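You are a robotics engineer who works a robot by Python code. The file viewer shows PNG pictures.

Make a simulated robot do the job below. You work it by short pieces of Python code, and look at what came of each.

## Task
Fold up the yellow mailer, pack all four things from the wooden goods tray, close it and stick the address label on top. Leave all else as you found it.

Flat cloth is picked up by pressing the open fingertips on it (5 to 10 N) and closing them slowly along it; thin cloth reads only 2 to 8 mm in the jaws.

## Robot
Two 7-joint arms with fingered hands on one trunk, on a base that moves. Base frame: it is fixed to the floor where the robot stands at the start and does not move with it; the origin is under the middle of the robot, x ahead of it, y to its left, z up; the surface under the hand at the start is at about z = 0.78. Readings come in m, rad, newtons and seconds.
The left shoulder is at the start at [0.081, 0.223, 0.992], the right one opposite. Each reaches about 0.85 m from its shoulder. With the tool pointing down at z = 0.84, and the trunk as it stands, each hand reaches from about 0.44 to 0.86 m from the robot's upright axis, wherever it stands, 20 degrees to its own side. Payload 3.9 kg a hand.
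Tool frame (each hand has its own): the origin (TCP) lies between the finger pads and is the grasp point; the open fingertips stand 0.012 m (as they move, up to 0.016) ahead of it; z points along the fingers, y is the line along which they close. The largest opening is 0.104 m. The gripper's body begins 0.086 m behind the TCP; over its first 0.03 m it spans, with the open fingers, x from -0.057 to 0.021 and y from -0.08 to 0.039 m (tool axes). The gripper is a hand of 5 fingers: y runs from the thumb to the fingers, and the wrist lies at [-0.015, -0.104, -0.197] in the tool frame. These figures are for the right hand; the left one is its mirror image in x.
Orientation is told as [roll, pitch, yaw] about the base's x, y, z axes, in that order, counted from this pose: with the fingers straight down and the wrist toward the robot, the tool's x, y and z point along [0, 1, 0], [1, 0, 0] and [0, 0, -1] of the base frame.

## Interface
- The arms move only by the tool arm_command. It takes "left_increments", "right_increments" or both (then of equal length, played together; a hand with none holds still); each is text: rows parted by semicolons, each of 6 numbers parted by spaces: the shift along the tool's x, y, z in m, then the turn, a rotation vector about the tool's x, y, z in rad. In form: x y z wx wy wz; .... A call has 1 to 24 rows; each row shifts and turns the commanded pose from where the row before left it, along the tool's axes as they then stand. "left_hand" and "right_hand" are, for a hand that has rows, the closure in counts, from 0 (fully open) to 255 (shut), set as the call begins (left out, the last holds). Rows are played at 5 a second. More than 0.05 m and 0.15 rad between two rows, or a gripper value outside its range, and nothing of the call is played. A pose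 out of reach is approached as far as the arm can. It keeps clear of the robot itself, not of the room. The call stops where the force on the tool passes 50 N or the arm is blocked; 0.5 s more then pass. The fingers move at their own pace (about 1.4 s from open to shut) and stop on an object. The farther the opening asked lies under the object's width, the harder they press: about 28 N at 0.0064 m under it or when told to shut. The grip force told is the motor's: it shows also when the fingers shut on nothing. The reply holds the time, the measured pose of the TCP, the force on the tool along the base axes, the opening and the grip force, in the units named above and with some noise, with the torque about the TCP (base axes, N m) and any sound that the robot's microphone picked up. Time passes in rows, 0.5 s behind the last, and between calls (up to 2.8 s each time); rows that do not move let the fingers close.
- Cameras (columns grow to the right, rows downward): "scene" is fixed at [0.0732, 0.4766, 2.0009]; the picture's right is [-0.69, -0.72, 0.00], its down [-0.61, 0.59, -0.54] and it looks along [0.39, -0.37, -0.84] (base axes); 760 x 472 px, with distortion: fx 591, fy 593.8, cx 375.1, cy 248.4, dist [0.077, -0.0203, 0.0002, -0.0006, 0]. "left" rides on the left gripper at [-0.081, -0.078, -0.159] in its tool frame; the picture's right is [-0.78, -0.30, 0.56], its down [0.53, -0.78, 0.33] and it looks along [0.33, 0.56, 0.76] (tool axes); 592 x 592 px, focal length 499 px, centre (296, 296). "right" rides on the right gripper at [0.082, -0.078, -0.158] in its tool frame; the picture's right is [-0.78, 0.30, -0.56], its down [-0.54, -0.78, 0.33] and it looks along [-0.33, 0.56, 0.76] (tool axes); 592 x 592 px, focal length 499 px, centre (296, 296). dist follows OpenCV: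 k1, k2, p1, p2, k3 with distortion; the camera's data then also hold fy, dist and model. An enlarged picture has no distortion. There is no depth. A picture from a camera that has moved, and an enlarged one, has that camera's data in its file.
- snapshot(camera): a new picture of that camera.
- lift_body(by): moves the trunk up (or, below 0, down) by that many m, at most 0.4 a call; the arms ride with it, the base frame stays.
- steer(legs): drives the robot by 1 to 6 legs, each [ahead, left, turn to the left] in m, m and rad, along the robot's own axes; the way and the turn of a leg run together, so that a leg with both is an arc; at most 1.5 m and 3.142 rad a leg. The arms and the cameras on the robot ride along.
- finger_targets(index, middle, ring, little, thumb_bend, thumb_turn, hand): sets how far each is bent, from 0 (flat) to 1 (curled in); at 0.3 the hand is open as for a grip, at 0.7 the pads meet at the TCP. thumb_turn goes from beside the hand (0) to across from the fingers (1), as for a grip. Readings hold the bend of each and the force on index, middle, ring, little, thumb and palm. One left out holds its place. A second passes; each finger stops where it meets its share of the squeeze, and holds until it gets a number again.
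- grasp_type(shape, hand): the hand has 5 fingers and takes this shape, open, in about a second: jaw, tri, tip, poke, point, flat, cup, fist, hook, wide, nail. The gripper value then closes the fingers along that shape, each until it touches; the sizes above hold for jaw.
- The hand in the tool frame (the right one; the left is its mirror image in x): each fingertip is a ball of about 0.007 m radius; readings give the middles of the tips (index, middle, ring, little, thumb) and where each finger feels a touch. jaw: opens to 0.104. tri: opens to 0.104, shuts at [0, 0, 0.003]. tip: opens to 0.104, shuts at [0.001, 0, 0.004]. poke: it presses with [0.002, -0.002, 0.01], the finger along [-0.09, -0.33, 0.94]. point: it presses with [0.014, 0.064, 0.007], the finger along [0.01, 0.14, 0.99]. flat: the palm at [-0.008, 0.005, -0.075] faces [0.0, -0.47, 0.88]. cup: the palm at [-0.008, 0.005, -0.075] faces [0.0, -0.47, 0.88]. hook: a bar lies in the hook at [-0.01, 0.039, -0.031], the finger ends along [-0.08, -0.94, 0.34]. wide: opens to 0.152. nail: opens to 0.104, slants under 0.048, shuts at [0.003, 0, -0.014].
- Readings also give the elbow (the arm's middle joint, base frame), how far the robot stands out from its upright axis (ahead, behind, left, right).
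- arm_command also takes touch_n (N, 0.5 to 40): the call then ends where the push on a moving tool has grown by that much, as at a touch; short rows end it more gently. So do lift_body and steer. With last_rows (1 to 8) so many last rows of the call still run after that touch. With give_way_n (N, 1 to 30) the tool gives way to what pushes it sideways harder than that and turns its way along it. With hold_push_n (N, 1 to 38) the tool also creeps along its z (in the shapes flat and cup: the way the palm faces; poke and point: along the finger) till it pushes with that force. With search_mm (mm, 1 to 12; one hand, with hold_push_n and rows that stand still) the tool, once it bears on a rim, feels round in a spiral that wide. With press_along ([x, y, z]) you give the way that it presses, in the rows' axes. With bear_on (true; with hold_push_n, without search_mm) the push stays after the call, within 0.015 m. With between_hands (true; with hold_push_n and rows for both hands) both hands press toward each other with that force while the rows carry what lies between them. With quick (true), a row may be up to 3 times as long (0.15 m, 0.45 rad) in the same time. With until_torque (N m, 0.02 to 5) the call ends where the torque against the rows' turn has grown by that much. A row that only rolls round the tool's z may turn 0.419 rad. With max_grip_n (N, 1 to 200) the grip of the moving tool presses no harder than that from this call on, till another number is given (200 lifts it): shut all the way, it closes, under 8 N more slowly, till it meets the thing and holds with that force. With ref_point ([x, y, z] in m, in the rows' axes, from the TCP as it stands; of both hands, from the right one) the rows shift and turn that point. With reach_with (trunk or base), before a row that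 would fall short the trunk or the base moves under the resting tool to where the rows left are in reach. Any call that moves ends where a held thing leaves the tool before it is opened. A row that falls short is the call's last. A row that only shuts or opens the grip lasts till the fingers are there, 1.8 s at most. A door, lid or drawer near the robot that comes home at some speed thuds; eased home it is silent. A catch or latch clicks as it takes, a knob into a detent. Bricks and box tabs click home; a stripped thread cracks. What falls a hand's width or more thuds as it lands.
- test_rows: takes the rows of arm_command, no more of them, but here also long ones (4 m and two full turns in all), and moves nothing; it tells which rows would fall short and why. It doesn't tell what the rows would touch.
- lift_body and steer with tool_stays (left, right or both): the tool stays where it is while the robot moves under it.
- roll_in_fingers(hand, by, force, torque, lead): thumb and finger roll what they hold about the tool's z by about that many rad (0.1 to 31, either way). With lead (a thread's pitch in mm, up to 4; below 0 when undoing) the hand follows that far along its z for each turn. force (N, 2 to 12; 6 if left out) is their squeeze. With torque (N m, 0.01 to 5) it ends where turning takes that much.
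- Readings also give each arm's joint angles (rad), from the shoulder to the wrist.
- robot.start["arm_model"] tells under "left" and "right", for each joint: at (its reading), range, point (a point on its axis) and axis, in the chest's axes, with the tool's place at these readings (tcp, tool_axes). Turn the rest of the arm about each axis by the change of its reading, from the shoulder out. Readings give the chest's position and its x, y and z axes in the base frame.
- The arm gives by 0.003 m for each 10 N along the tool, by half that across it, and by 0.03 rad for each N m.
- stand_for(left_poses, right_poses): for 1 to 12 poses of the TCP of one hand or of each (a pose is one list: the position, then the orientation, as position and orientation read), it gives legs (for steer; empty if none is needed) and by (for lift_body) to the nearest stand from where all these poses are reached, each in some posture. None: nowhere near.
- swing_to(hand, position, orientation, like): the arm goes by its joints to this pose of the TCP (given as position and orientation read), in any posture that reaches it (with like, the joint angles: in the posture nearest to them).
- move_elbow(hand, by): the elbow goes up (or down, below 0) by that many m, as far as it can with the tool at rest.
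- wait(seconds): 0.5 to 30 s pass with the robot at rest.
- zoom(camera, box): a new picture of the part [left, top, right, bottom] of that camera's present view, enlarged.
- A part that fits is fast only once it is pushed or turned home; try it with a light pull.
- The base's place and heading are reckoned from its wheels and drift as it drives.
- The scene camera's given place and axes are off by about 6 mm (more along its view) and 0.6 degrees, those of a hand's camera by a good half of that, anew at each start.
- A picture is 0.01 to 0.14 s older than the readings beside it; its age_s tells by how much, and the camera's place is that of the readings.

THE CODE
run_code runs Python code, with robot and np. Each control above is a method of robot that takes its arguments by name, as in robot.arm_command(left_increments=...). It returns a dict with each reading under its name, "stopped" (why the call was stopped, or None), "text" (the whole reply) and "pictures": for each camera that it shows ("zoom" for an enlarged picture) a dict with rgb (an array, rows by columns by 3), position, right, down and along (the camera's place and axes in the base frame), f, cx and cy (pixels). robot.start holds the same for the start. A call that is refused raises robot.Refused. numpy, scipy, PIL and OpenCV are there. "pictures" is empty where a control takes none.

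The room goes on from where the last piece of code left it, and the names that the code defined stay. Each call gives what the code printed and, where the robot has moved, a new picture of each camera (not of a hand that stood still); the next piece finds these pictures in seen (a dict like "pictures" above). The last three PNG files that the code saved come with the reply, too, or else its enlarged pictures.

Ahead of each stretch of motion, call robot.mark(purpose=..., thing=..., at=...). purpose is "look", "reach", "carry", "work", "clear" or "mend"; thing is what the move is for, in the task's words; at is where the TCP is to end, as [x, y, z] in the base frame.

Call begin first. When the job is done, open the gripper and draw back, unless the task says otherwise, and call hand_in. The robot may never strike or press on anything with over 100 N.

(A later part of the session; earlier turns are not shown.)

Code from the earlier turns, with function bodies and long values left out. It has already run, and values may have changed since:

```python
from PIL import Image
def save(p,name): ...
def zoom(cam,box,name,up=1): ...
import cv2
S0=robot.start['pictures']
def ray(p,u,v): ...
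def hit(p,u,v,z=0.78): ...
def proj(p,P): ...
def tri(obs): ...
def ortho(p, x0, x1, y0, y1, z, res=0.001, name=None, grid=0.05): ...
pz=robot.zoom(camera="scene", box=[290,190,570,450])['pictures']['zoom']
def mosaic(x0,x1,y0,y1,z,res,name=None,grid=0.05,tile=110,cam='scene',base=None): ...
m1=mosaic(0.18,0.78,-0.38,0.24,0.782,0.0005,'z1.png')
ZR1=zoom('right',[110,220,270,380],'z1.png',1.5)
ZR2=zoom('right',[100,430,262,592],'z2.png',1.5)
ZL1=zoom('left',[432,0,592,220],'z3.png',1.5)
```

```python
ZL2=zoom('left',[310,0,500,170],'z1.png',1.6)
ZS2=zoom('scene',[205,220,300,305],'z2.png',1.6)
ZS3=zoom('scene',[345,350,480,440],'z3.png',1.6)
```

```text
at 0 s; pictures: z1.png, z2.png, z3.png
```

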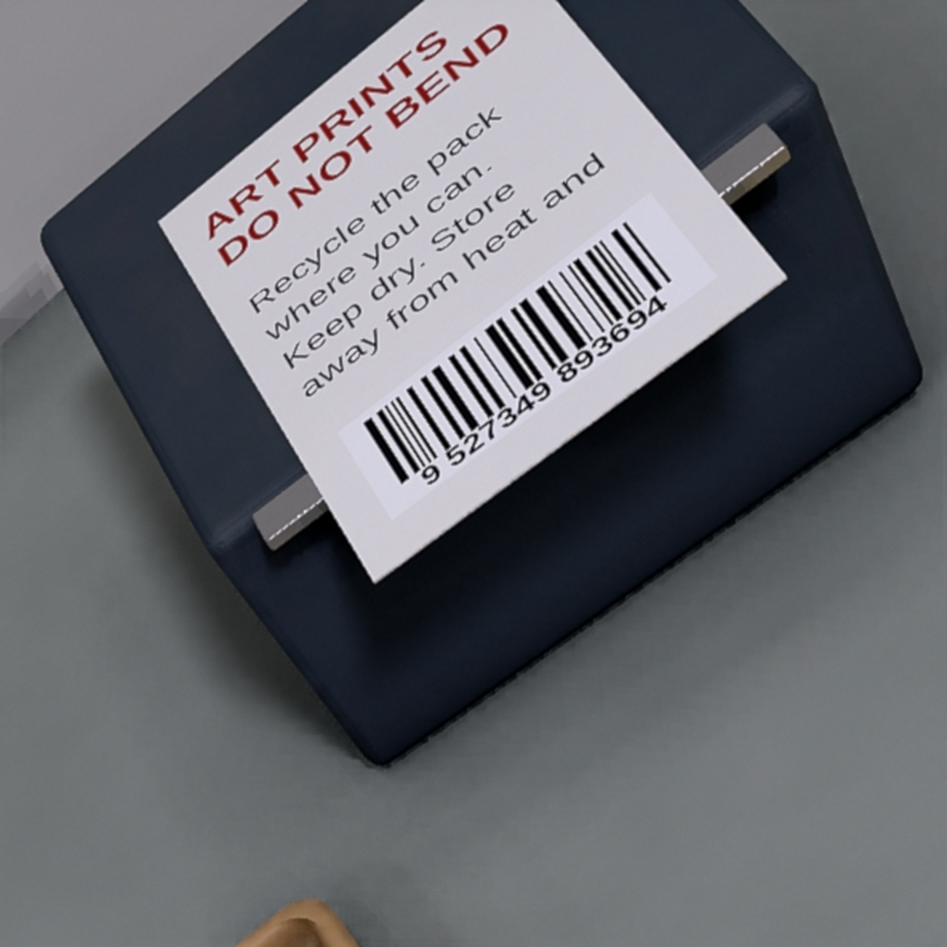

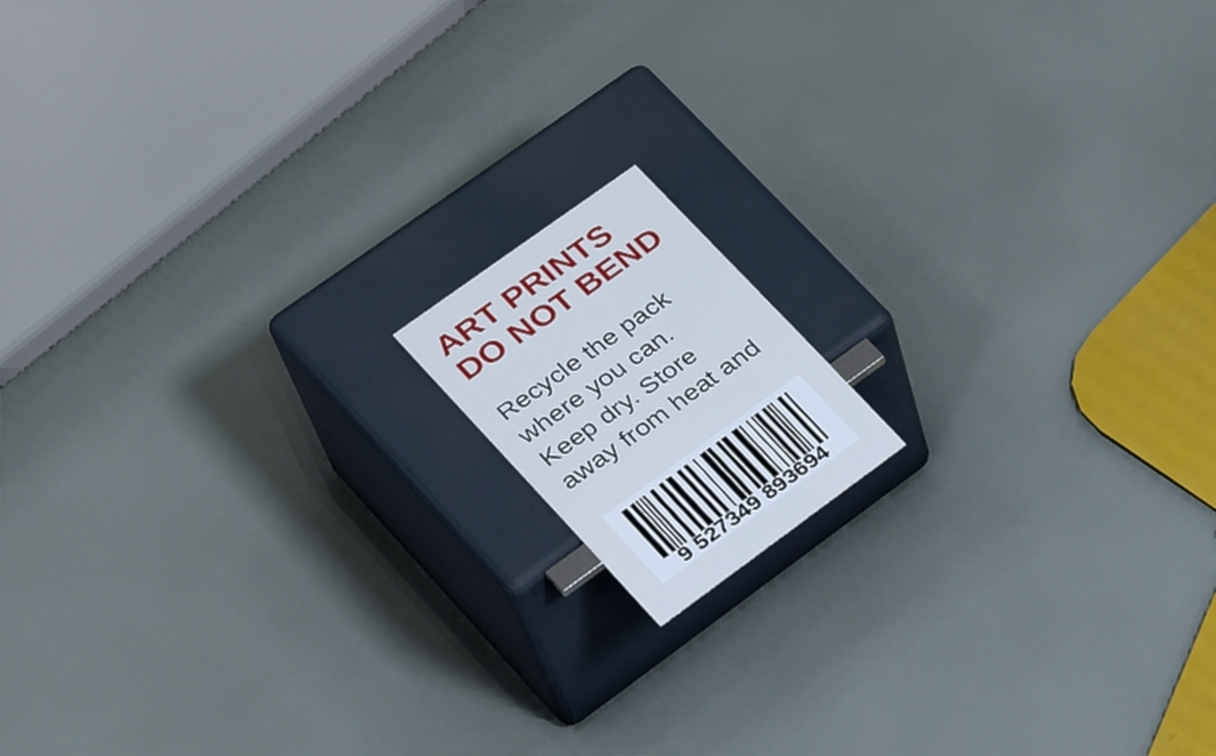

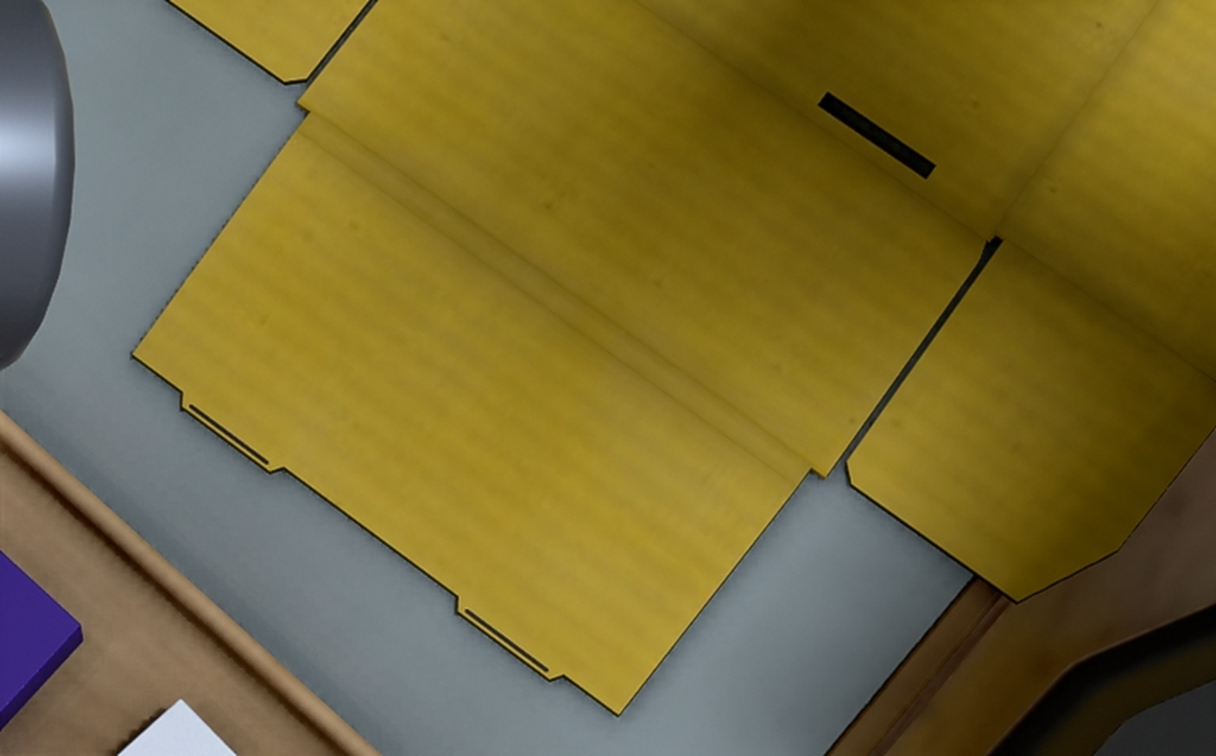

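```python
sc=S0['scene']
def mos(c,r,x1=0.78,y1=0.24,res=0.0005,z=0.782): 
    P=np.array([x1-r*res,y1-c*res,z]); u,v=proj(sc,P)[0]; return (sc,u,v)
np.set_printoptions(precision=4,suppress=True,linewidth=160)
print('lid corner R',tri([mos(733,181),(ZR1,487/1.5,480/1.5)]))
print('dust R',tri([mos(868,218),(ZR1,769/1.5,780/1.5)]))
print('back wall R top',tri([mos(798,484),(ZR2,277/1.5,272/1.5)]))
print('ear R',tri([mos(900,478),(ZR2,577/1.5,403/1.5)]))
print('dust L',tri([mos(179,327),(ZL1,692/1.5,665/1.5)]))
print('lid L',tri([mos(296,249),(ZL1,858/1.5,362/1.5)]))
for n,a,b in [('lab FL',(663,627),(376,583)),('lab FR',(906,444),(788,279)),('lab BL',(393,334),(159,221)),('bar L',(565,594),(272,546)),('bar R',(885,360),(790,155)),('blk FLb',(570,724),(383,766)),('blk FRb',(928,459),(921,383))]:
    print(n,tri([(ZS2,a[0]/1.6,a[1]/1.6),(ZL2,b[0]/1.6,b[1]/1.6)]))
ZL3=zoom('left',[200,170,460,430],'z1.png',1.6)
ZL4=zoom('left',[330,330,592,592],'z2.png',1.6)
ZS4=zoom('scene',[155,305,330,440],'z3.png',1.6)
```

```text
lid corner R (array([ 0.6853, -0.1178,  0.8046]), [0.006594457443493769, 0.006594457443494006])
dust R (array([ 0.6603, -0.1761,  0.8177]), [0.006242588897487624, 0.006242588897487679])
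back wall R top (array([ 0.5529, -0.1663,  0.7574]), [0.007859210648845129, 0.007859210648845183])
ear R (array([ 0.5593, -0.2262,  0.7424]), [0.0066120193798586665, 0.006612019379858902])
dust L (array([0.5993, 0.1597, 0.8218]), [0.001408519898002522, 0.0014085198980024623])
lid L (array([0.6398, 0.1029, 0.8147]), [0.00055727100516939, 0.0005572710051693651])
lab FL (array([0.6891, 0.2311, 0.8675]), [0.0028410114971098993, 0.002841011497109792])
lab FR (array([0.6856, 0.158 , 0.8696]), [0.0011873599766865908, 0.001187359976686459])
lab BL (array([0.8043, 0.2272, 0.8639]), [0.0030809799292698227, 0.003080979929270003])
bar L (array([0.7151, 0.2417, 0.8638]), [0.0030980198663911494, 0.003098019866391101])
bar R (array([0.7095, 0.1455, 0.8669]), [0.0011849152950324496, 0.001184915295032481])
blk FLb (array([0.7235, 0.2496, 0.7948]), [0.003537714452919411, 0.003537714452919414])
blk FRb (array([0.7135, 0.1384, 0.804 ]), [0.0010608608386472134, 0.001060860838647242])
at 0 s; pictures: z1.png, z2.png, z3.png
```

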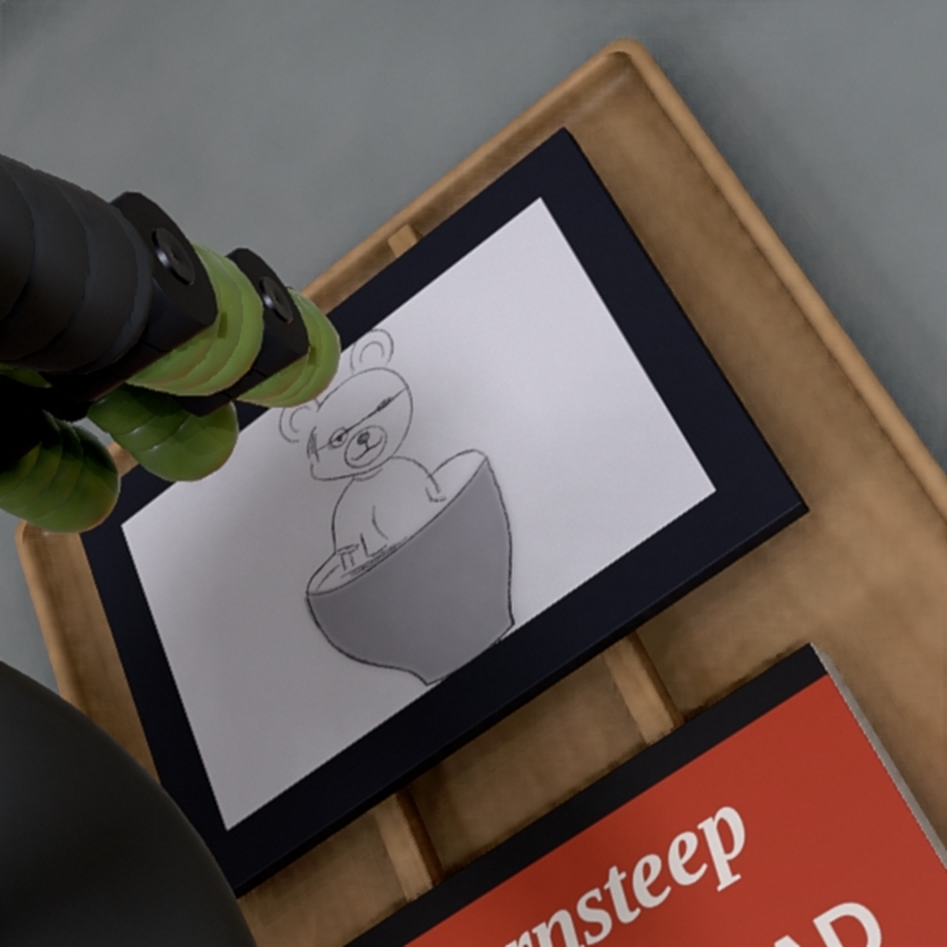

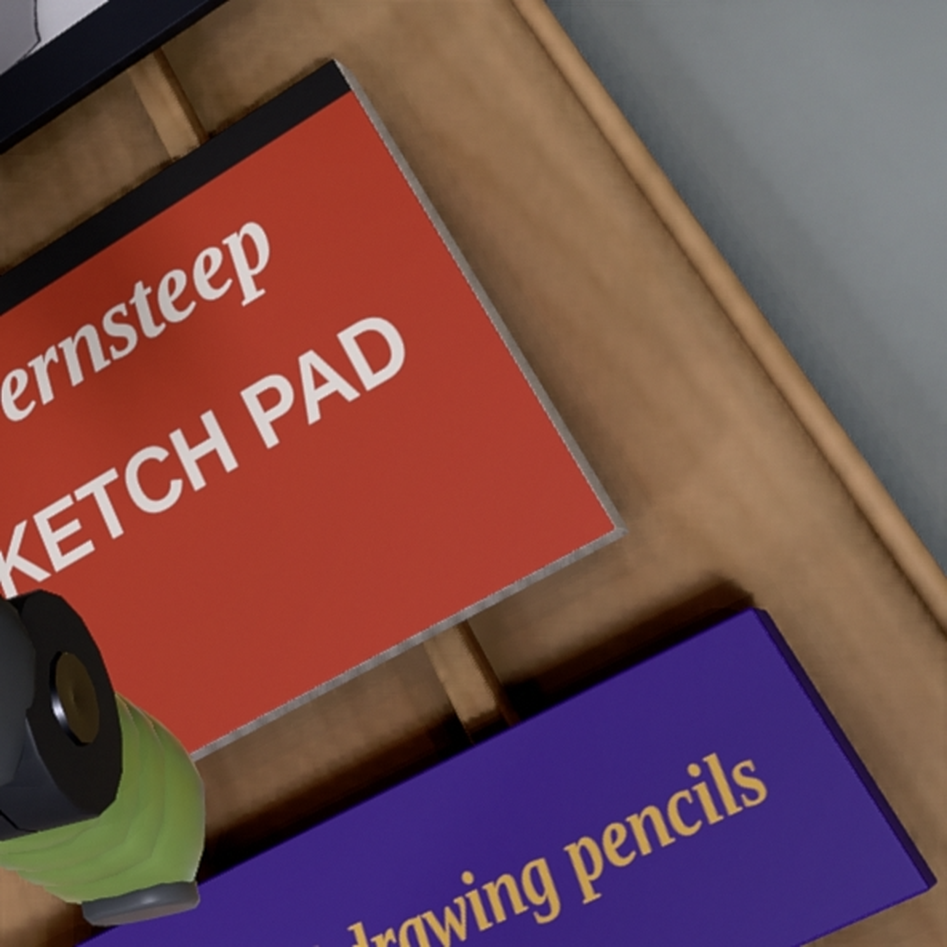

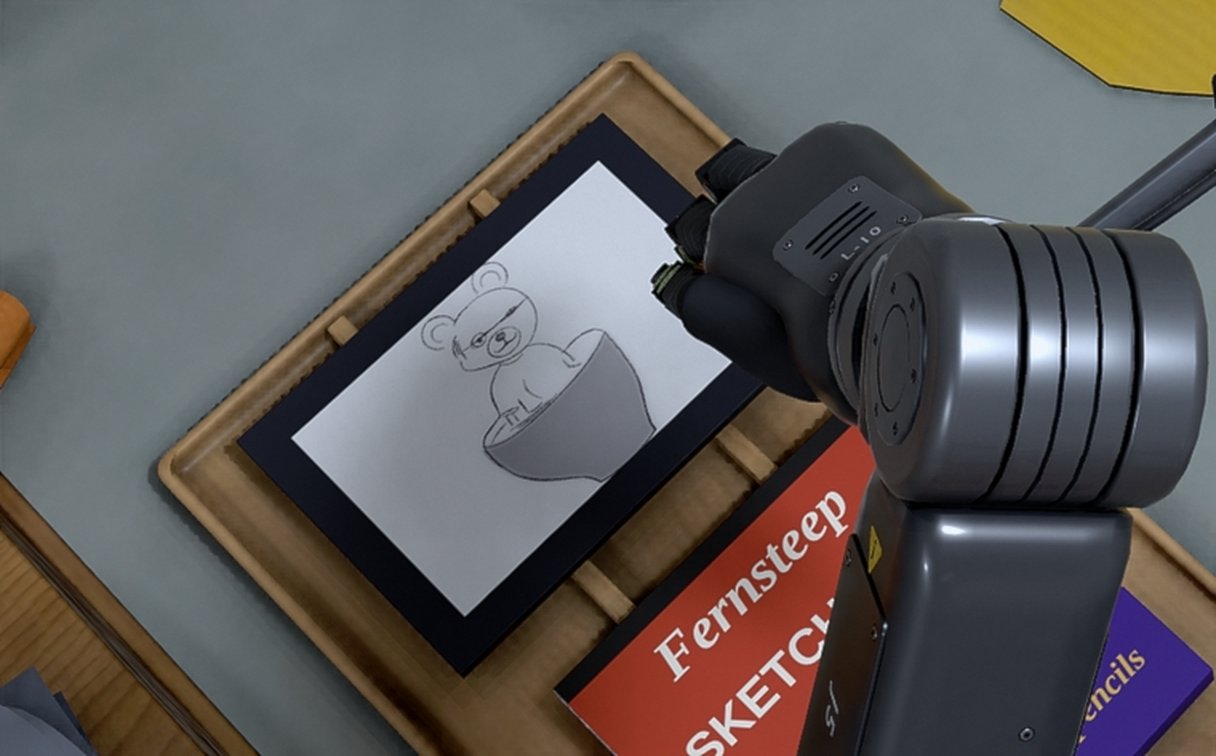

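```python
from scipy.spatial.transform import Rotation as Rot, Slerp
from scipy.optimize import least_squares
R0=np.array([[0,1,0],[1,0,0],[0,0,-1.]]).T
def rpy2R(o): return Rot.from_euler('xyz',o).as_matrix()@R0
def R2rpy(R): return Rot.from_matrix(R@R0.T).as_euler('xyz')
def rv(v): return Rot.from_rotvec(np.asarray(v,float)).as_matrix()
D=np.pi/180
AM=robot.start['arm_model']
def fk(side,q,full=False):
    m=AM[side]; R=np.eye(3); t=np.zeros(3); pts=[]; axs=[]
    for i in range(7):
        p=np.array(m['point'][i]); a=np.array(m['axis'][i]); a=a/np.linalg.norm(a)
        pts.append(R@p+t); axs.append(R@a)
        Ri=rv(a*(q[i]-m['at'][i])); t=t+R@(p-Ri@p); R=R@Ri
    P=R@np.array(m['tcp'])+t; Rt=R@np.array(m['tool_axes']).T
    return (P,Rt,np.array(pts),np.array(axs)) if full else (P,Rt)
def chest(r): return np.array(r['chest position']), np.array(r['chest axes']).T
def ik(side,P,R,ch,q0,wq=0.0,qref=None):
    cp,cR=ch; Pc=cR.T@(np.array(P)-cp); Rc=cR.T@R
    rg=np.array(AM[side]['range']); qref=q0 if qref is None else qref
    q=np.clip(np.array(q0,float),rg[:,0]+1e-3,rg[:,1]-1e-3); mid=rg.mean(1); half=(rg[:,1]-rg[:,0])/2
    for it in range(80):
        p,Rt,pts,axs=fk(side,q,True)
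        e=np.r_[Pc-p,0.3*Rot.from_matrix(Rc@Rt.T).as_rotvec()]
        J=np.vstack([np.cross(axs,p-pts).T,0.3*axs.T])
        Ji=J.T@np.linalg.inv(J@J.T+1e-4*np.eye(6))
        dq=Ji@e
        if wq and it<60: dq+=(np.eye(7)-np.linalg.pinv(J)@J)@(-wq*((q-mid)/half)**3)
        n=np.abs(dq).max()
        if n>0.3: dq*=0.3/n
        q=np.clip(q+dq,rg[:,0],rg[:,1])
        if n<1e-5: break
    p,Rt,pts,axs=fk(side,q,True)
    err=np.linalg.norm(np.r_[Pc-p,0.3*Rot.from_matrix(Rc@Rt.T).as_rotvec()])
    marg=np.minimum(q-rg[:,0],rg[:,1]-q)
    return q,err,marg,pts@cR.T+cp
st=robot.start
for s in ('left','right'):
    p,R,pts,ax=fk(s,st[s+'_joint angles'],True); cp,cR=chest(st)
    print(s,cR@p+cp,R2rpy(cR@R)); print(pts@cR.T+cp)
    print(np.linalg.norm(np.diff(pts,axis=0),axis=1))
def HR(yaw=0,pitch=0,roll=0):
    # yaw about vertical; pitch>0 points the fingers forward (along tool y); roll about the horizontal tool y
    return rv([0,0,yaw*D])@rv([0,-pitch*D,0])@rv([roll*D,0,0])@R0
keys=[('right','front',(-0.16,-0.0,0.0),20),('right','lid edge',(0.37,-0.0,0.0),10),('right','lid up',(0.0,0,0.28),10),('right','side edge',(0,-0.26,0.0),90),('right','side up',(0,-0.10,0.15),90),('right','side in',(0,-0.02,0.06),90),('right','pinch',(0,-0.12,0.03),90),('right','hold',(0,-0.08,0.0),45)]
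for Dd,up in [(0.45,0),(0.55,0),(0.45,0.15),(0.5,0.15),(0.55,0.15),(0.5,0.25)]:
    pit=14.5*(1-up/0.266)*D
    ch=(np.array([0.045*(1-up/0.266),0,1.002+up]),rv([0,pit,0]))
    print('D',Dd,'up',up)
    for s,n,p,yaw in keys:
        q,e,m,pts=ik(s,np.array([Dd,0,0.79])+p,HR(yaw),ch,st[s+'_joint angles'],wq=0.3)
        print('   %-10s err %.3f marg %.2f (j%d) elbow'%(n,e,m.min(),m.argmin()+1),pts[3].round(2),q.round(2))
```

```text
left [0.4573 0.3075 1.0088] [ 0.0001 -0.0007 -0.0001]
[[0.0815 0.1534 0.9928]
 [0.0815 0.2229 0.9928]
 [0.1312 0.3072 0.9837]
 [0.2585 0.499  0.9782]
 [0.2983 0.4511 1.055 ]
 [0.3527 0.3224 1.206 ]
 [0.3858 0.3225 1.1621]]
[0.0695 0.0983 0.2302 0.0988 0.2057 0.055 ]
right [ 0.559  -0.1176  1.0304] [-0.0005 -0.0011  0.0002]
[[ 0.0815 -0.1536  0.9927]
 [ 0.0815 -0.2232  0.9928]
 [ 0.1657 -0.2712  1.0087]
 [ 0.3687 -0.3683  1.0573]
 [ 0.4081 -0.2983  1.1148]
 [ 0.4543 -0.1326  1.2275]
 [ 0.4875 -0.1326  1.1836]]
[0.0696 0.0982 0.2302 0.0987 0.2057 0.055 ]
D 0.45 up 0
   front      err 0.041 marg 0.00 (j4) elbow [ 0.39 -0.26  1.1 ] [ 2.18  0.16 -1.81  2.51 -2.1   1.52 -0.97]
   lid edge   err 0.043 marg 0.00 (j4) elbow [ 0.39 -0.12  0.98] [ 1.78 -0.27 -1.59  0.03 -1.67  0.9  -2.97]
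   lid up     err 0.000 marg 0.38 (j6) elbow [ 0.33 -0.32  1.19] [ 2.48  0.37 -1.41  1.78 -1.5   1.63 -1.87]
   side edge  err 0.301 marg 0.00 (j7) elbow [ 0.25 -0.45  0.82] [ 0.95  0.78 -0.27  1.81 -1.52  1.83 -3.  ]
   side up    err 0.129 marg 0.00 (j7) elbow [ 0.37 -0.35  0.89] [ 1.43  0.43 -0.47  1.84 -1.5   1.92 -3.  ]
   side in    err 0.129 marg 0.00 (j7) elbow [ 0.36 -0.37  0.91] [ 1.5   0.52 -0.98  1.89 -1.53  1.44 -3.  ]
   pinch      err 0.193 marg 0.00 (j7) elbow [ 0.31 -0.42  0.86] [ 1.24  0.69 -0.71  1.94 -1.52  1.58 -3.  ]
   hold       err 0.000 marg 0.27 (j4) elbow [ 0.31 -0.46  0.98] [ 1.77  0.85 -1.53  2.24 -1.99  1.07 -2.44]
D 0.55 up 0
   front      err 0.000 marg 0.15 (j4) elbow [ 0.39 -0.33  1.05] [ 2.02  0.4  -1.76  2.36 -2.18  1.42 -1.43]
   lid edge   err 0.157 marg 0.00 (j4) elbow [ 0.39 -0.13  0.96] [ 1.71 -0.24 -1.54  0.03 -1.73  0.86 -2.99]
   lid up     err 0.000 marg 0.47 (j6) elbow [ 0.35 -0.3   1.17] [ 2.4   0.3  -1.49  1.45 -1.59  1.53 -2.13]
   side edge  err 0.372 marg 0.00 (j7) elbow [ 0.32 -0.42  0.88] [ 1.32  0.69 -0.64  1.3  -1.53  1.73 -3.  ]
   side up    err 0.231 marg 0.00 (j7) elbow [ 0.39 -0.34  0.95] [ 1.63  0.4  -0.7   1.36 -1.52  1.8  -3.  ]
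   side in    err 0.222 marg 0.00 (j7) elbow [ 0.39 -0.32  0.92] [ 1.57  0.36 -0.96  1.41 -1.54  1.5  -3.  ]
   pinch      err 0.273 marg 0.00 (j7) elbow [ 0.35 -0.38  0.89] [ 1.43  0.53 -0.82  1.46 -1.53  1.59 -3.  ]
   hold       err 0.000 marg 0.28 (j7) elbow [ 0.34 -0.43  0.99] [ 1.81  0.73 -1.57  1.86 -1.83  0.96 -2.73]
D 0.45 up 0.15
   front      err 0.000 marg 0.11 (j5) elbow [ 0.37 -0.28  1.08] [ 1.5   0.22 -2.14  2.37 -2.75  1.56 -1.12]
   lid edge   err 0.112 marg 0.30 (j4) elbow [ 0.37 -0.17  1.05] [ 1.39 -0.1  -1.83  0.33 -1.7   0.67 -2.69]
   lid up     err 0.000 marg 0.49 (j4) elbow [ 0.33 -0.34  1.28] [ 2.14  0.41 -1.65  2.02 -1.79  1.41 -1.66]
   side edge  err 0.404 marg 0.00 (j7) elbow [ 0.21 -0.46  0.98] [ 0.77  0.83 -0.68  1.52 -1.54  1.41 -3.  ]
   side up    err 0.214 marg 0.00 (j7) elbow [ 0.29 -0.42  1.03] [ 1.17  0.68 -0.9   1.83 -1.53  1.43 -3.  ]
   side in    err 0.200 marg 0.00 (j7) elbow [ 0.33 -0.39  1.05] [ 1.32  0.58 -1.4   1.74 -1.57  1.02 -3.  ]
   pinch      err 0.281 marg 0.00 (j7) elbow [ 0.27 -0.43  1.01] [ 1.07  0.75 -1.12  1.73 -1.56  1.16 -3.  ]
   hold       err 0.000 marg 0.49 (j5) elbow [ 0.29 -0.44  1.06] [ 1.35  0.78 -1.72  2.01 -2.38  0.8  -2.42]
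D 0.5 up 0.15
   front      err 0.000 marg 0.13 (j5) elbow [ 0.36 -0.32  1.07] [ 1.45  0.35 -2.01  2.27 -2.73  1.45 -1.34]
   lid edge   err 0.175 marg 0.29 (j7) elbow [ 0.36 -0.18  1.04] [ 1.36 -0.08 -1.81  0.33 -1.69  0.66 -2.72]
   lid up     err 0.000 marg 0.65 (j6) elbow [ 0.34 -0.33  1.27] [ 2.09  0.39 -1.66  1.86 -1.81  1.36 -1.8 ]
   side edge  err 0.437 marg 0.00 (j7) elbow [ 0.26 -0.43  0.99] [ 0.94  0.71 -0.76  1.24 -1.54  1.45 -3.  ]
   side up    err 0.254 marg 0.00 (j7) elbow [ 0.32 -0.39  1.03] [ 1.22  0.58 -0.9   1.59 -1.54  1.47 -3.  ]
   side in    err 0.250 marg 0.00 (j7) elbow [ 0.33 -0.35  1.03] [ 1.26  0.46 -1.25  1.5  -1.56  1.14 -3.  ]
   pinch      err 0.320 marg 0.00 (j7) elbow [ 0.29 -0.4   1.  ] [ 1.09  0.62 -1.05  1.48 -1.55  1.25 -3.  ]
   hold       err 0.000 marg 0.49 (j7) elbow [ 0.31 -0.42  1.09] [ 1.46  0.71 -1.81  1.83 -2.22  0.68 -2.52]
D 0.55 up 0.15
   front      err 0.000 marg 0.18 (j5) elbow [ 0.35 -0.34  1.06] [ 1.43  0.41 -1.91  2.14 -2.68  1.33 -1.51]
   lid edge   err 0.213 marg 0.02 (j7) elbow [ 0.36 -0.15  1.03] [ 1.33 -0.16 -1.79  0.09 -1.45  0.62 -2.99]
   lid up     err 0.000 marg 0.70 (j6) elbow [ 0.35 -0.32  1.26] [ 2.05  0.35 -1.67  1.67 -1.82  1.3  -1.94]
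   side edge  err 0.493 marg 0.00 (j7) elbow [ 0.31 -0.38  1.01] [ 1.13  0.55 -0.85  0.83 -1.54  1.47 -3.  ]
   side up    err 0.300 marg 0.00 (j7) elbow [ 0.34 -0.36  1.05] [ 1.31  0.47 -0.92  1.31 -1.54  1.5  -3.  ]
   side in    err 0.305 marg 0.00 (j7) elbow [ 0.35 -0.31  1.03] [ 1.27  0.33 -1.15  1.2  -1.56  1.23 -3.  ]
   pinch      err 0.368 marg 0.00 (j7) elbow [ 0.32 -0.36  1.01] [ 1.16  0.47 -1.01  1.17 -1.55  1.32 -3.  ]
   hold       err 0.000 marg 0.32 (j7) elbow [ 0.33 -0.4   1.1 ] [ 1.53  0.62 -1.87  1.62 -2.01  0.59 -2.68]
D 0.5 up 0.25
   front      err 0.023 marg 0.00 (j5) elbow [ 0.33 -0.3   1.13] [ 1.22  0.3  -2.18  1.99 -2.86  1.24 -1.27]
   lid edge   err 0.252 marg 0.00 (j4) elbow [ 0.31 -0.15  1.08] [ 1.04 -0.18 -1.81  0.03 -1.47  0.53 -3.  ]
   lid up     err 0.000 marg 0.65 (j4) elbow [ 0.34 -0.33  1.32] [ 1.82  0.38 -1.79  1.87 -2.05  1.25 -1.69]
   side edge  err 0.565 marg 0.00 (j7) elbow [ 0.29 -0.36  1.08] [ 0.93  0.46 -0.86  0.6  -1.53  1.34 -3.  ]
   side up    err 0.314 marg 0.00 (j7) elbow [ 0.29 -0.38  1.11] [ 1.05  0.55 -1.06  1.42 -1.55  1.27 -3.  ]
   side in    err 0.327 marg 0.00 (j7) elbow [ 0.31 -0.32  1.09] [ 1.04  0.35 -1.28  1.2  -1.56  1.03 -3.  ]
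   pinch      err 0.405 marg 0.00 (j7) elbow [ 0.28 -0.36  1.07] [ 0.92  0.47 -1.08  1.12 -1.56  1.15 -3.  ]
   hold       err 0.000 marg 0.51 (j7) elbow [ 0.3  -0.39  1.14] [ 1.22  0.58 -1.9   1.54 -2.34  0.47 -2.49]
at 0 s; pictures: none, as the robot has not moved
```

```python
qA=np.array([1.6,0.6,-1.2,1.8,-1.9,1.4,-2.0]); qB=np.array([1.6,0.6,-1.2,1.8,1.24,-1.4,1.1])
keys=[('right','front',(-0.16,-0.0,0.0),20),('right','lid edge',(0.35,-0.0,0.0),10),('right','lid up',(0.0,0,0.28),10),('right','side edge',(0,-0.26,0.0),90),('right','side up',(0,-0.10,0.15),90),('right','side in',(0,-0.02,0.06),90),('right','pinch',(0,-0.12,0.03),90),('right','hold',(0,-0.08,0.0),45)]
for Dd,up in [(0.42,0),(0.48,0),(0.42,0.08),(0.48,0.08),(0.42,0.15),(0.48,0.15)]:
    pit=14.5*(1-up/0.266)*D
    ch=(np.array([0.045*(1-up/0.266),0,1.002+up]),rv([0,pit,0]))
    print('D',Dd,'up',up)
    for s,n,p,yaw in keys:
        q,e,m,pts=ik(s,np.array([Dd,0,0.79])+p,HR(yaw),ch,qB,wq=0.3)
        print('   %-10s err %.3f marg %.2f (j%d) elbow'%(n,e,m.min(),m.argmin()+1),pts[3].round(2),q.round(2))
```

```text
D 0.42 up 0
   front      err 0.062 marg 0.00 (j4) elbow [ 0.4  -0.23  1.06] [ 2.04  0.08 -1.7   2.51  1.06 -1.72  2.23]
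   lid edge   err 0.000 marg 0.31 (j2) elbow [ 0.4  -0.18  0.96] [ 1.68 -0.1  -1.05  0.53  0.79 -1.1   0.42]
   lid up     err 0.000 marg 0.28 (j6) elbow [ 0.33 -0.32  1.18] [ 2.44  0.36 -1.3   1.85  1.64 -1.72  1.36]
   side edge  err 0.000 marg 0.54 (j4) elbow [ 0.19 -0.53  0.93] [ 1.17  1.23 -0.82  1.98  1.95 -1.37 -0.92]
   side up    err 0.000 marg 0.54 (j6) elbow [ 0.32 -0.44  0.99] [ 1.76  0.79 -0.99  1.97  1.96 -1.47 -0.31]
   side in    err 0.000 marg 0.50 (j4) elbow [ 0.36 -0.4   0.94] [ 1.62  0.62 -1.14  2.01  1.68 -1.29 -0.21]
   pinch      err 0.000 marg 0.44 (j4) elbow [ 0.29 -0.47  0.93] [ 1.46  0.91 -1.04  2.08  1.78 -1.31 -0.47]
   hold       err 0.000 marg 0.17 (j4) elbow [ 0.3  -0.46  0.93] [ 1.51  0.85 -1.25  2.35  1.08 -1.26  0.69]
D 0.48 up 0
   front      err 0.010 marg 0.00 (j4) elbow [ 0.4  -0.3   1.02] [ 1.92  0.28 -1.67  2.51  0.96 -1.67  1.9 ]
   lid edge   err 0.051 marg 0.00 (j4) elbow [ 0.39 -0.12  0.98] [ 1.77 -0.28 -1.2   0.03  1.05 -0.9   0.19]
   lid up     err 0.000 marg 0.31 (j6) elbow [ 0.35 -0.31  1.16] [ 2.37  0.34 -1.32  1.69  1.53 -1.7   1.2 ]
   side edge  err 0.000 marg 0.56 (j6) elbow [ 0.23 -0.5   0.92] [ 1.31  1.08 -0.9   1.74  1.9  -1.45 -0.98]
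   side up    err 0.000 marg 0.49 (j6) elbow [ 0.34 -0.42  0.99] [ 1.76  0.69 -1.02  1.73  1.92 -1.51 -0.46]
   side in    err 0.000 marg 0.67 (j6) elbow [ 0.37 -0.38  0.94] [ 1.61  0.54 -1.12  1.78  1.7  -1.34 -0.38]
   pinch      err 0.000 marg 0.64 (j6) elbow [ 0.31 -0.45  0.92] [ 1.49  0.8  -1.04  1.84  1.78 -1.36 -0.6 ]
   hold       err 0.000 marg 0.38 (j4) elbow [ 0.32 -0.44  0.92] [ 1.5   0.79 -1.22  2.13  1.13 -1.23  0.52]
D 0.42 up 0.08
   front      err 0.022 marg 0.00 (j4) elbow [ 0.35 -0.28  0.92] [ 1.24  0.24 -1.72  2.51  0.41 -2.01  1.71]
   lid edge   err 0.010 marg 0.00 (j4) elbow [ 0.37 -0.11  1.04] [ 1.59 -0.3  -0.91  0.03  0.74 -0.79  0.2 ]
   lid up     err 0.000 marg 0.39 (j6) elbow [ 0.34 -0.33  1.23] [ 2.25  0.4  -1.41  2.02  1.5  -1.62  1.47]
   side edge  err 0.000 marg 0.63 (j4) elbow [ 0.17 -0.52  0.98] [ 0.89  1.16 -0.8   1.89  1.81 -1.28 -1.04]
   side up    err 0.000 marg 0.50 (j4) elbow [ 0.3  -0.45  1.03] [ 1.5   0.82 -1.06  2.01  1.82 -1.35 -0.41]
   side in    err 0.000 marg 0.54 (j4) elbow [ 0.33 -0.4   0.98] [ 1.35  0.62 -1.19  1.97  1.53 -1.21 -0.32]
   pinch      err 0.000 marg 0.50 (j4) elbow [ 0.26 -0.47  0.96] [ 1.18  0.89 -1.06  2.01  1.62 -1.22 -0.59]
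   hold       err 0.000 marg 0.26 (j4) elbow [ 0.27 -0.45  0.94] [ 1.13  0.82 -1.2   2.25  0.84 -1.19  0.58]
D 0.48 up 0.08
   front      err 0.000 marg 0.06 (j4) elbow [ 0.35 -0.32  0.94] [ 1.29  0.37 -1.61  2.45  0.48 -1.81  1.55]
   lid edge   err 0.076 marg 0.00 (j4) elbow [ 0.37 -0.12  1.02] [ 1.55 -0.27 -1.38  0.03  1.17 -0.77  0.21]
   lid up     err 0.000 marg 0.41 (j6) elbow [ 0.35 -0.33  1.2 ] [ 2.16  0.38 -1.41  1.85  1.4  -1.59  1.3 ]
   side edge  err 0.000 marg 0.64 (j6) elbow [ 0.22 -0.49  0.96] [ 1.04  1.   -0.87  1.65  1.79 -1.37 -1.1 ]
   side up    err 0.000 marg 0.60 (j6) elbow [ 0.32 -0.43  1.03] [ 1.52  0.72 -1.06  1.76  1.81 -1.4  -0.55]
   side in    err 0.000 marg 0.75 (j6) elbow [ 0.34 -0.38  0.98] [ 1.37  0.54 -1.15  1.73  1.57 -1.26 -0.49]
   pinch      err 0.000 marg 0.73 (j6) elbow [ 0.29 -0.44  0.96] [ 1.23  0.77 -1.05  1.77  1.65 -1.28 -0.72]
   hold       err 0.000 marg 0.47 (j4) elbow [ 0.28 -0.43  0.95] [ 1.17  0.75 -1.18  2.04  0.94 -1.14  0.43]
D 0.42 up 0.15
   front      err 0.000 marg 0.09 (j4) elbow [ 0.02 -0.26  0.82] [-0.03  0.16 -0.98  2.42 -0.39 -1.65  0.49]
   lid edge   err 0.039 marg 0.00 (j4) elbow [ 0.35 -0.11  1.06] [ 1.38 -0.28 -1.37  0.03  1.11 -0.67  0.25]
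   lid up     err 0.000 marg 0.40 (j4) elbow [ 0.35 -0.33  1.26] [ 2.04  0.41 -1.51  2.11  1.32 -1.55  1.55]
   side edge  err 0.000 marg 0.76 (j4) elbow [ 0.17 -0.5   1.01] [ 0.69  1.05 -0.79  1.75  1.71 -1.22 -1.16]
   side up    err 0.000 marg 0.53 (j4) elbow [ 0.28 -0.45  1.06] [ 1.27  0.82 -1.09  1.98  1.69 -1.27 -0.51]
   side in    err 0.000 marg 0.63 (j4) elbow [ 0.3  -0.39  1.  ] [ 1.11  0.59 -1.19  1.88  1.41 -1.15 -0.44]
   pinch      err 0.000 marg 0.62 (j4) elbow [ 0.24 -0.45  1.  ] [ 0.94  0.83 -1.04  1.9   1.51 -1.16 -0.72]
   hold       err 0.000 marg 0.40 (j4) elbow [ 0.22 -0.44  0.96] [ 0.81  0.76 -1.12  2.11  0.69 -1.1   0.43]
D 0.48 up 0.15
   front      err 0.000 marg 0.20 (j4) elbow [ 0.17 -0.32  0.85] [ 0.45  0.34 -1.14  2.31 -0.03 -1.7   0.86]
   lid edge   err 0.115 marg 0.00 (j4) elbow [ 0.35 -0.12  1.05] [ 1.35 -0.25 -1.57  0.03  1.32 -0.65  0.23]
   lid up     err 0.000 marg 0.48 (j6) elbow [ 0.35 -0.33  1.23] [ 1.95  0.4  -1.48  1.92  1.24 -1.53  1.36]
   side edge  err 0.000 marg 0.69 (j6) elbow [ 0.21 -0.47  1.  ] [ 0.85  0.9  -0.83  1.51  1.7  -1.32 -1.23]
   side up    err 0.000 marg 0.68 (j6) elbow [ 0.3  -0.42  1.06] [ 1.3   0.71 -1.07  1.73  1.7  -1.33 -0.65]
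   side in    err 0.000 marg 0.81 (j6) elbow [ 0.32 -0.37  1.  ] [ 1.15  0.5  -1.14  1.63  1.47 -1.2  -0.62]
   pinch      err 0.000 marg 0.78 (j6) elbow [ 0.27 -0.42  1.  ] [ 1.01  0.71 -1.02  1.65  1.56 -1.23 -0.85]
   hold       err 0.000 marg 0.61 (j4) elbow [ 0.25 -0.42  0.97] [ 0.9   0.69 -1.11  1.9   0.81 -1.05  0.3 ]
at 0 s; pictures: none, as the robot has not moved
```

```python
LOG=[]; PICS=[]
last=robot.start
def show(r,sides=('left','right')):
    global last
    last=r; LOG.append({k:v for k,v in r.items() if k!='pictures'})
    if r.get('stopped'): print('STOPPED:',r['stopped'])
    known={'stopped','text','clock','pictures','trunk travel left (down, up)','robot x, y, heading','stands out','chest position','chest axes'}
    for k in r:
        if k not in known and not k.startswith(('left_','right_')): print('  >>',k,':',r[k])
    for s in sides:
        if s+'_position' in r:
            print(s,'t=%.1f'%r['clock'],'P',np.array(r[s+'_position']),'rpy',(np.array(r[s+'_orientation'])/D).round(1),'F',r[s+'_contact_force'],'w',r[s+'_gripper_width'],'ff',r.get(s+'_finger forces'))
    return r
robot.mark(purpose="reach",thing="yellow mailer",at=[0.47,-0.17,1.09])
r=show(robot.steer(legs=[[-0.11,-0.132,0.15]])); print(r['text'])
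P1=r['pictures']
r=show(robot.lift_body(by=0.06)); print(r['text'])
```

```text
left t=2.1 P [0.3096 0.2335 1.0068] rpy [-0.1  0.1  8.4] F [-0.4, -0.2, -0.5] w 0.1037 ff [0.0, 0.0, 0.0, 0.1, 0.1, 0.1]
right t=2.1 P [ 0.4715 -0.1715  1.027 ] rpy [-0.2  0.2  8.4] F [1.1, 0.1, -0.2] w 0.1036 ff [0.0, 0.1, 0.0, 0.0, 0.1, 0.0]
clock: 2.1
left_position: [0.3096, 0.2335, 1.0068]
left_orientation: [-0.001, 0.001, 0.146]
left_contact_force: [-0.4, -0.2, -0.5]
left_wrist_torque: [-0.01, -0.01, -0.02]
left_gripper_width: 0.1037
left_gripper_force: 0.0
left_shape: jaw
left_bend: [0.3, 0.3, 0.3, 0.3, 0.3, 0.97]
left_finger forces: [0.0, 0.0, 0.0, 0.1, 0.1, 0.1]
left_fingertips: [[-0.0059, 0.0579, 0.0029], [0.0114, 0.0596, 0.0037], [0.0277, 0.0604, 0.0006], [0.0426, 0.0564, -0.0192], [-0.0001, -0.0585, 0.0014]]
left_joint angles: [1.642, 1.031, -0.511, 2.059, 1.347, -2.012, 0.763]
left_elbow: [0.0836, 0.3928, 0.976]
right_position: [0.4715, -0.1715, 1.027]
right_orientation: [-0.003, 0.003, 0.147]
right_contact_force: [1.1, 0.1, -0.2]
right_wrist_torque: [-0.01, 0.01, 0.0]
right_gripper_width: 0.1036
right_gripper_force: 0.0
right_shape: jaw
right_bend: [0.3, 0.3, 0.3, 0.3, 0.3, 0.97]
right_finger forces: [0.0, 0.1, 0.0, 0.0, 0.1, 0.0]
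right_fingertips: [[0.0061, 0.0578, 0.0033], [-0.0109, 0.0589, 0.0051], [-0.0287, 0.0585, 0.0004], [-0.0432, 0.0568, -0.0184], [-0.0001, -0.0591, 0.0019]]
right_joint angles: [2.009, 0.51, -1.049, 1.682, -1.953, 1.876, -2.136]
right_elbow: [0.3166, -0.4475, 1.056]
trunk travel left (down, up): [-0.125, 0.266]
robot x, y, heading: [-0.0984, -0.1374, 0.145]
stands out: [0.638, 0.439, 0.58, 0.444]
chest position: [-0.0574, -0.1304, 1.0018]
chest axes: [[0.9576, 0.1407, -0.2515], [-0.1456, 0.9893, -0.0011], [0.2487, 0.0377, 0.9679]]
left t=3.5 P [0.3098 0.234  1.065 ] rpy [-0.1  0.1  8.3] F [-0.6, -0.6, 0.6] w 0.1037 ff [0.0, 0.0, 0.1, 0.0, 0.0, 0.1]
right t=3.5 P [ 0.4734 -0.1717  1.0855] rpy [-0.2  0.3  8.4] F [-0.3, 0.1, -0.4] w 0.1036 ff [0.0, 0.0, 0.0, 0.1, 0.1, 0.0]
clock: 3.5
left_position: [0.3098, 0.234, 1.065]
left_orientation: [-0.001, 0.001, 0.145]
left_contact_force: [-0.6, -0.6, 0.6]
left_wrist_torque: [0.04, -0.01, -0.03]
left_gripper_width: 0.1037
left_gripper_force: 0.0
left_shape: jaw
left_bend: [0.3, 0.3, 0.3, 0.3, 0.3, 0.97]
left_finger forces: [0.0, 0.0, 0.1, 0.0, 0.0, 0.1]
left_fingertips: [[-0.0059, 0.0579, 0.0029], [0.0114, 0.0596, 0.0037], [0.0277, 0.0604, 0.0006], [0.0426, 0.0564, -0.0192], [-0.0001, -0.0585, 0.0014]]
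left_joint angles: [1.484, 0.962, -0.485, 1.998, 1.241, -2.005, 0.698]
left_elbow: [0.0723, 0.3764, 1.0319]
right_position: [0.4734, -0.1717, 1.0855]
right_orientation: [-0.003, 0.006, 0.146]
right_contact_force: [-0.3, 0.1, -0.4]
right_wrist_torque: [-0.03, 0.02, 0.0]
right_gripper_width: 0.1036
right_gripper_force: 0.1
right_shape: jaw
right_bend: [0.3, 0.3, 0.3, 0.3, 0.3, 0.97]
right_finger forces: [0.0, 0.0, 0.0, 0.1, 0.1, 0.0]
right_fingertips: [[0.0061, 0.0578, 0.0033], [-0.0109, 0.0589, 0.0051], [-0.0287, 0.0585, 0.0004], [-0.0432, 0.0568, -0.0184], [-0.0001, -0.0591, 0.0019]]
right_joint angles: [2.0, 0.529, -1.234, 1.59, -1.887, 1.717, -2.157]
right_elbow: [0.2841, -0.4573, 1.1465]
trunk travel left (down, up): [-0.185, 0.206]
robot x, y, heading: [-0.0983, -0.1374, 0.145]
stands out: [0.639, 0.42, 0.568, 0.446]
chest position: [-0.0847, -0.1346, 1.0673]
chest axes: [[0.9773, 0.1437, -0.1554], [-0.1456, 0.9893, -0.0009], [0.1536, 0.0235, 0.9879]]
at 3 s; pictures: scene, right, left
```

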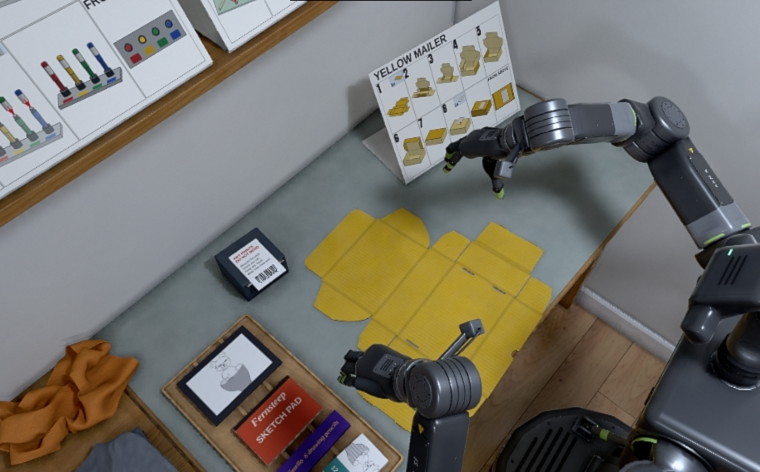

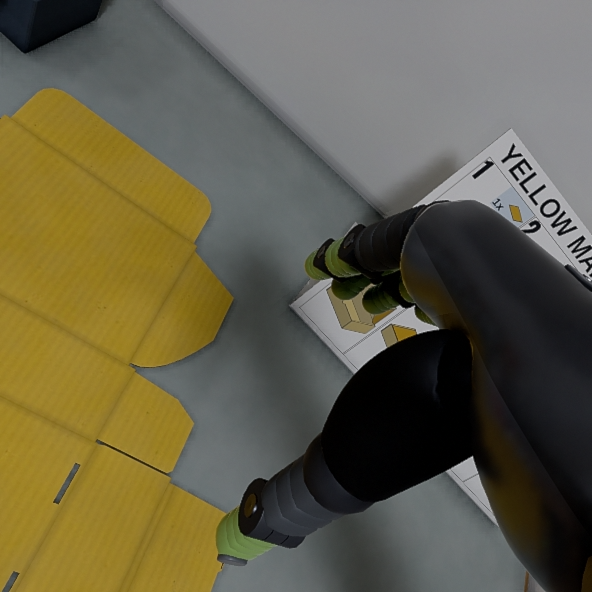

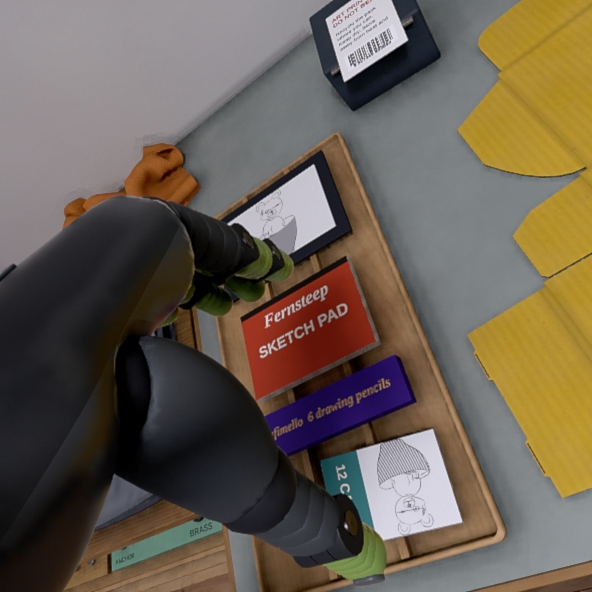

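```python
P2=dict(seen)
m4=mosaic(0.18,0.78,-0.38,0.24,0.782,0.0005,None,grid=0)
def yel(im):
    im=im.astype(np.float32); return np.clip(((im[...,0]+im[...,1])/2-im[...,2])/( (im[...,0]+im[...,1])/2+8)/0.6,0,1)
ref=m4.copy()
y4=yel(m4); y1=yel(m1)
# union of both mosaics
use1=(cv2.blur(y1,(5,5))>cv2.blur(y4,(5,5))+0.3); use1=cv2.dilate(use1.astype(np.uint8),np.ones((15,15)))>0
use1[:, 700:]=False; use1[:600]=False
ref[use1]=m1[use1]
Image.fromarray(ref).save('z1.png')
ZS5=zoom('scene',[460,270,570,410],'z2.png',1.6)
ZS6=zoom('scene',[365,105,475,195],'z3.png',1.6)
```

```text
at 3 s; pictures: z1.png, z2.png, z3.png
```

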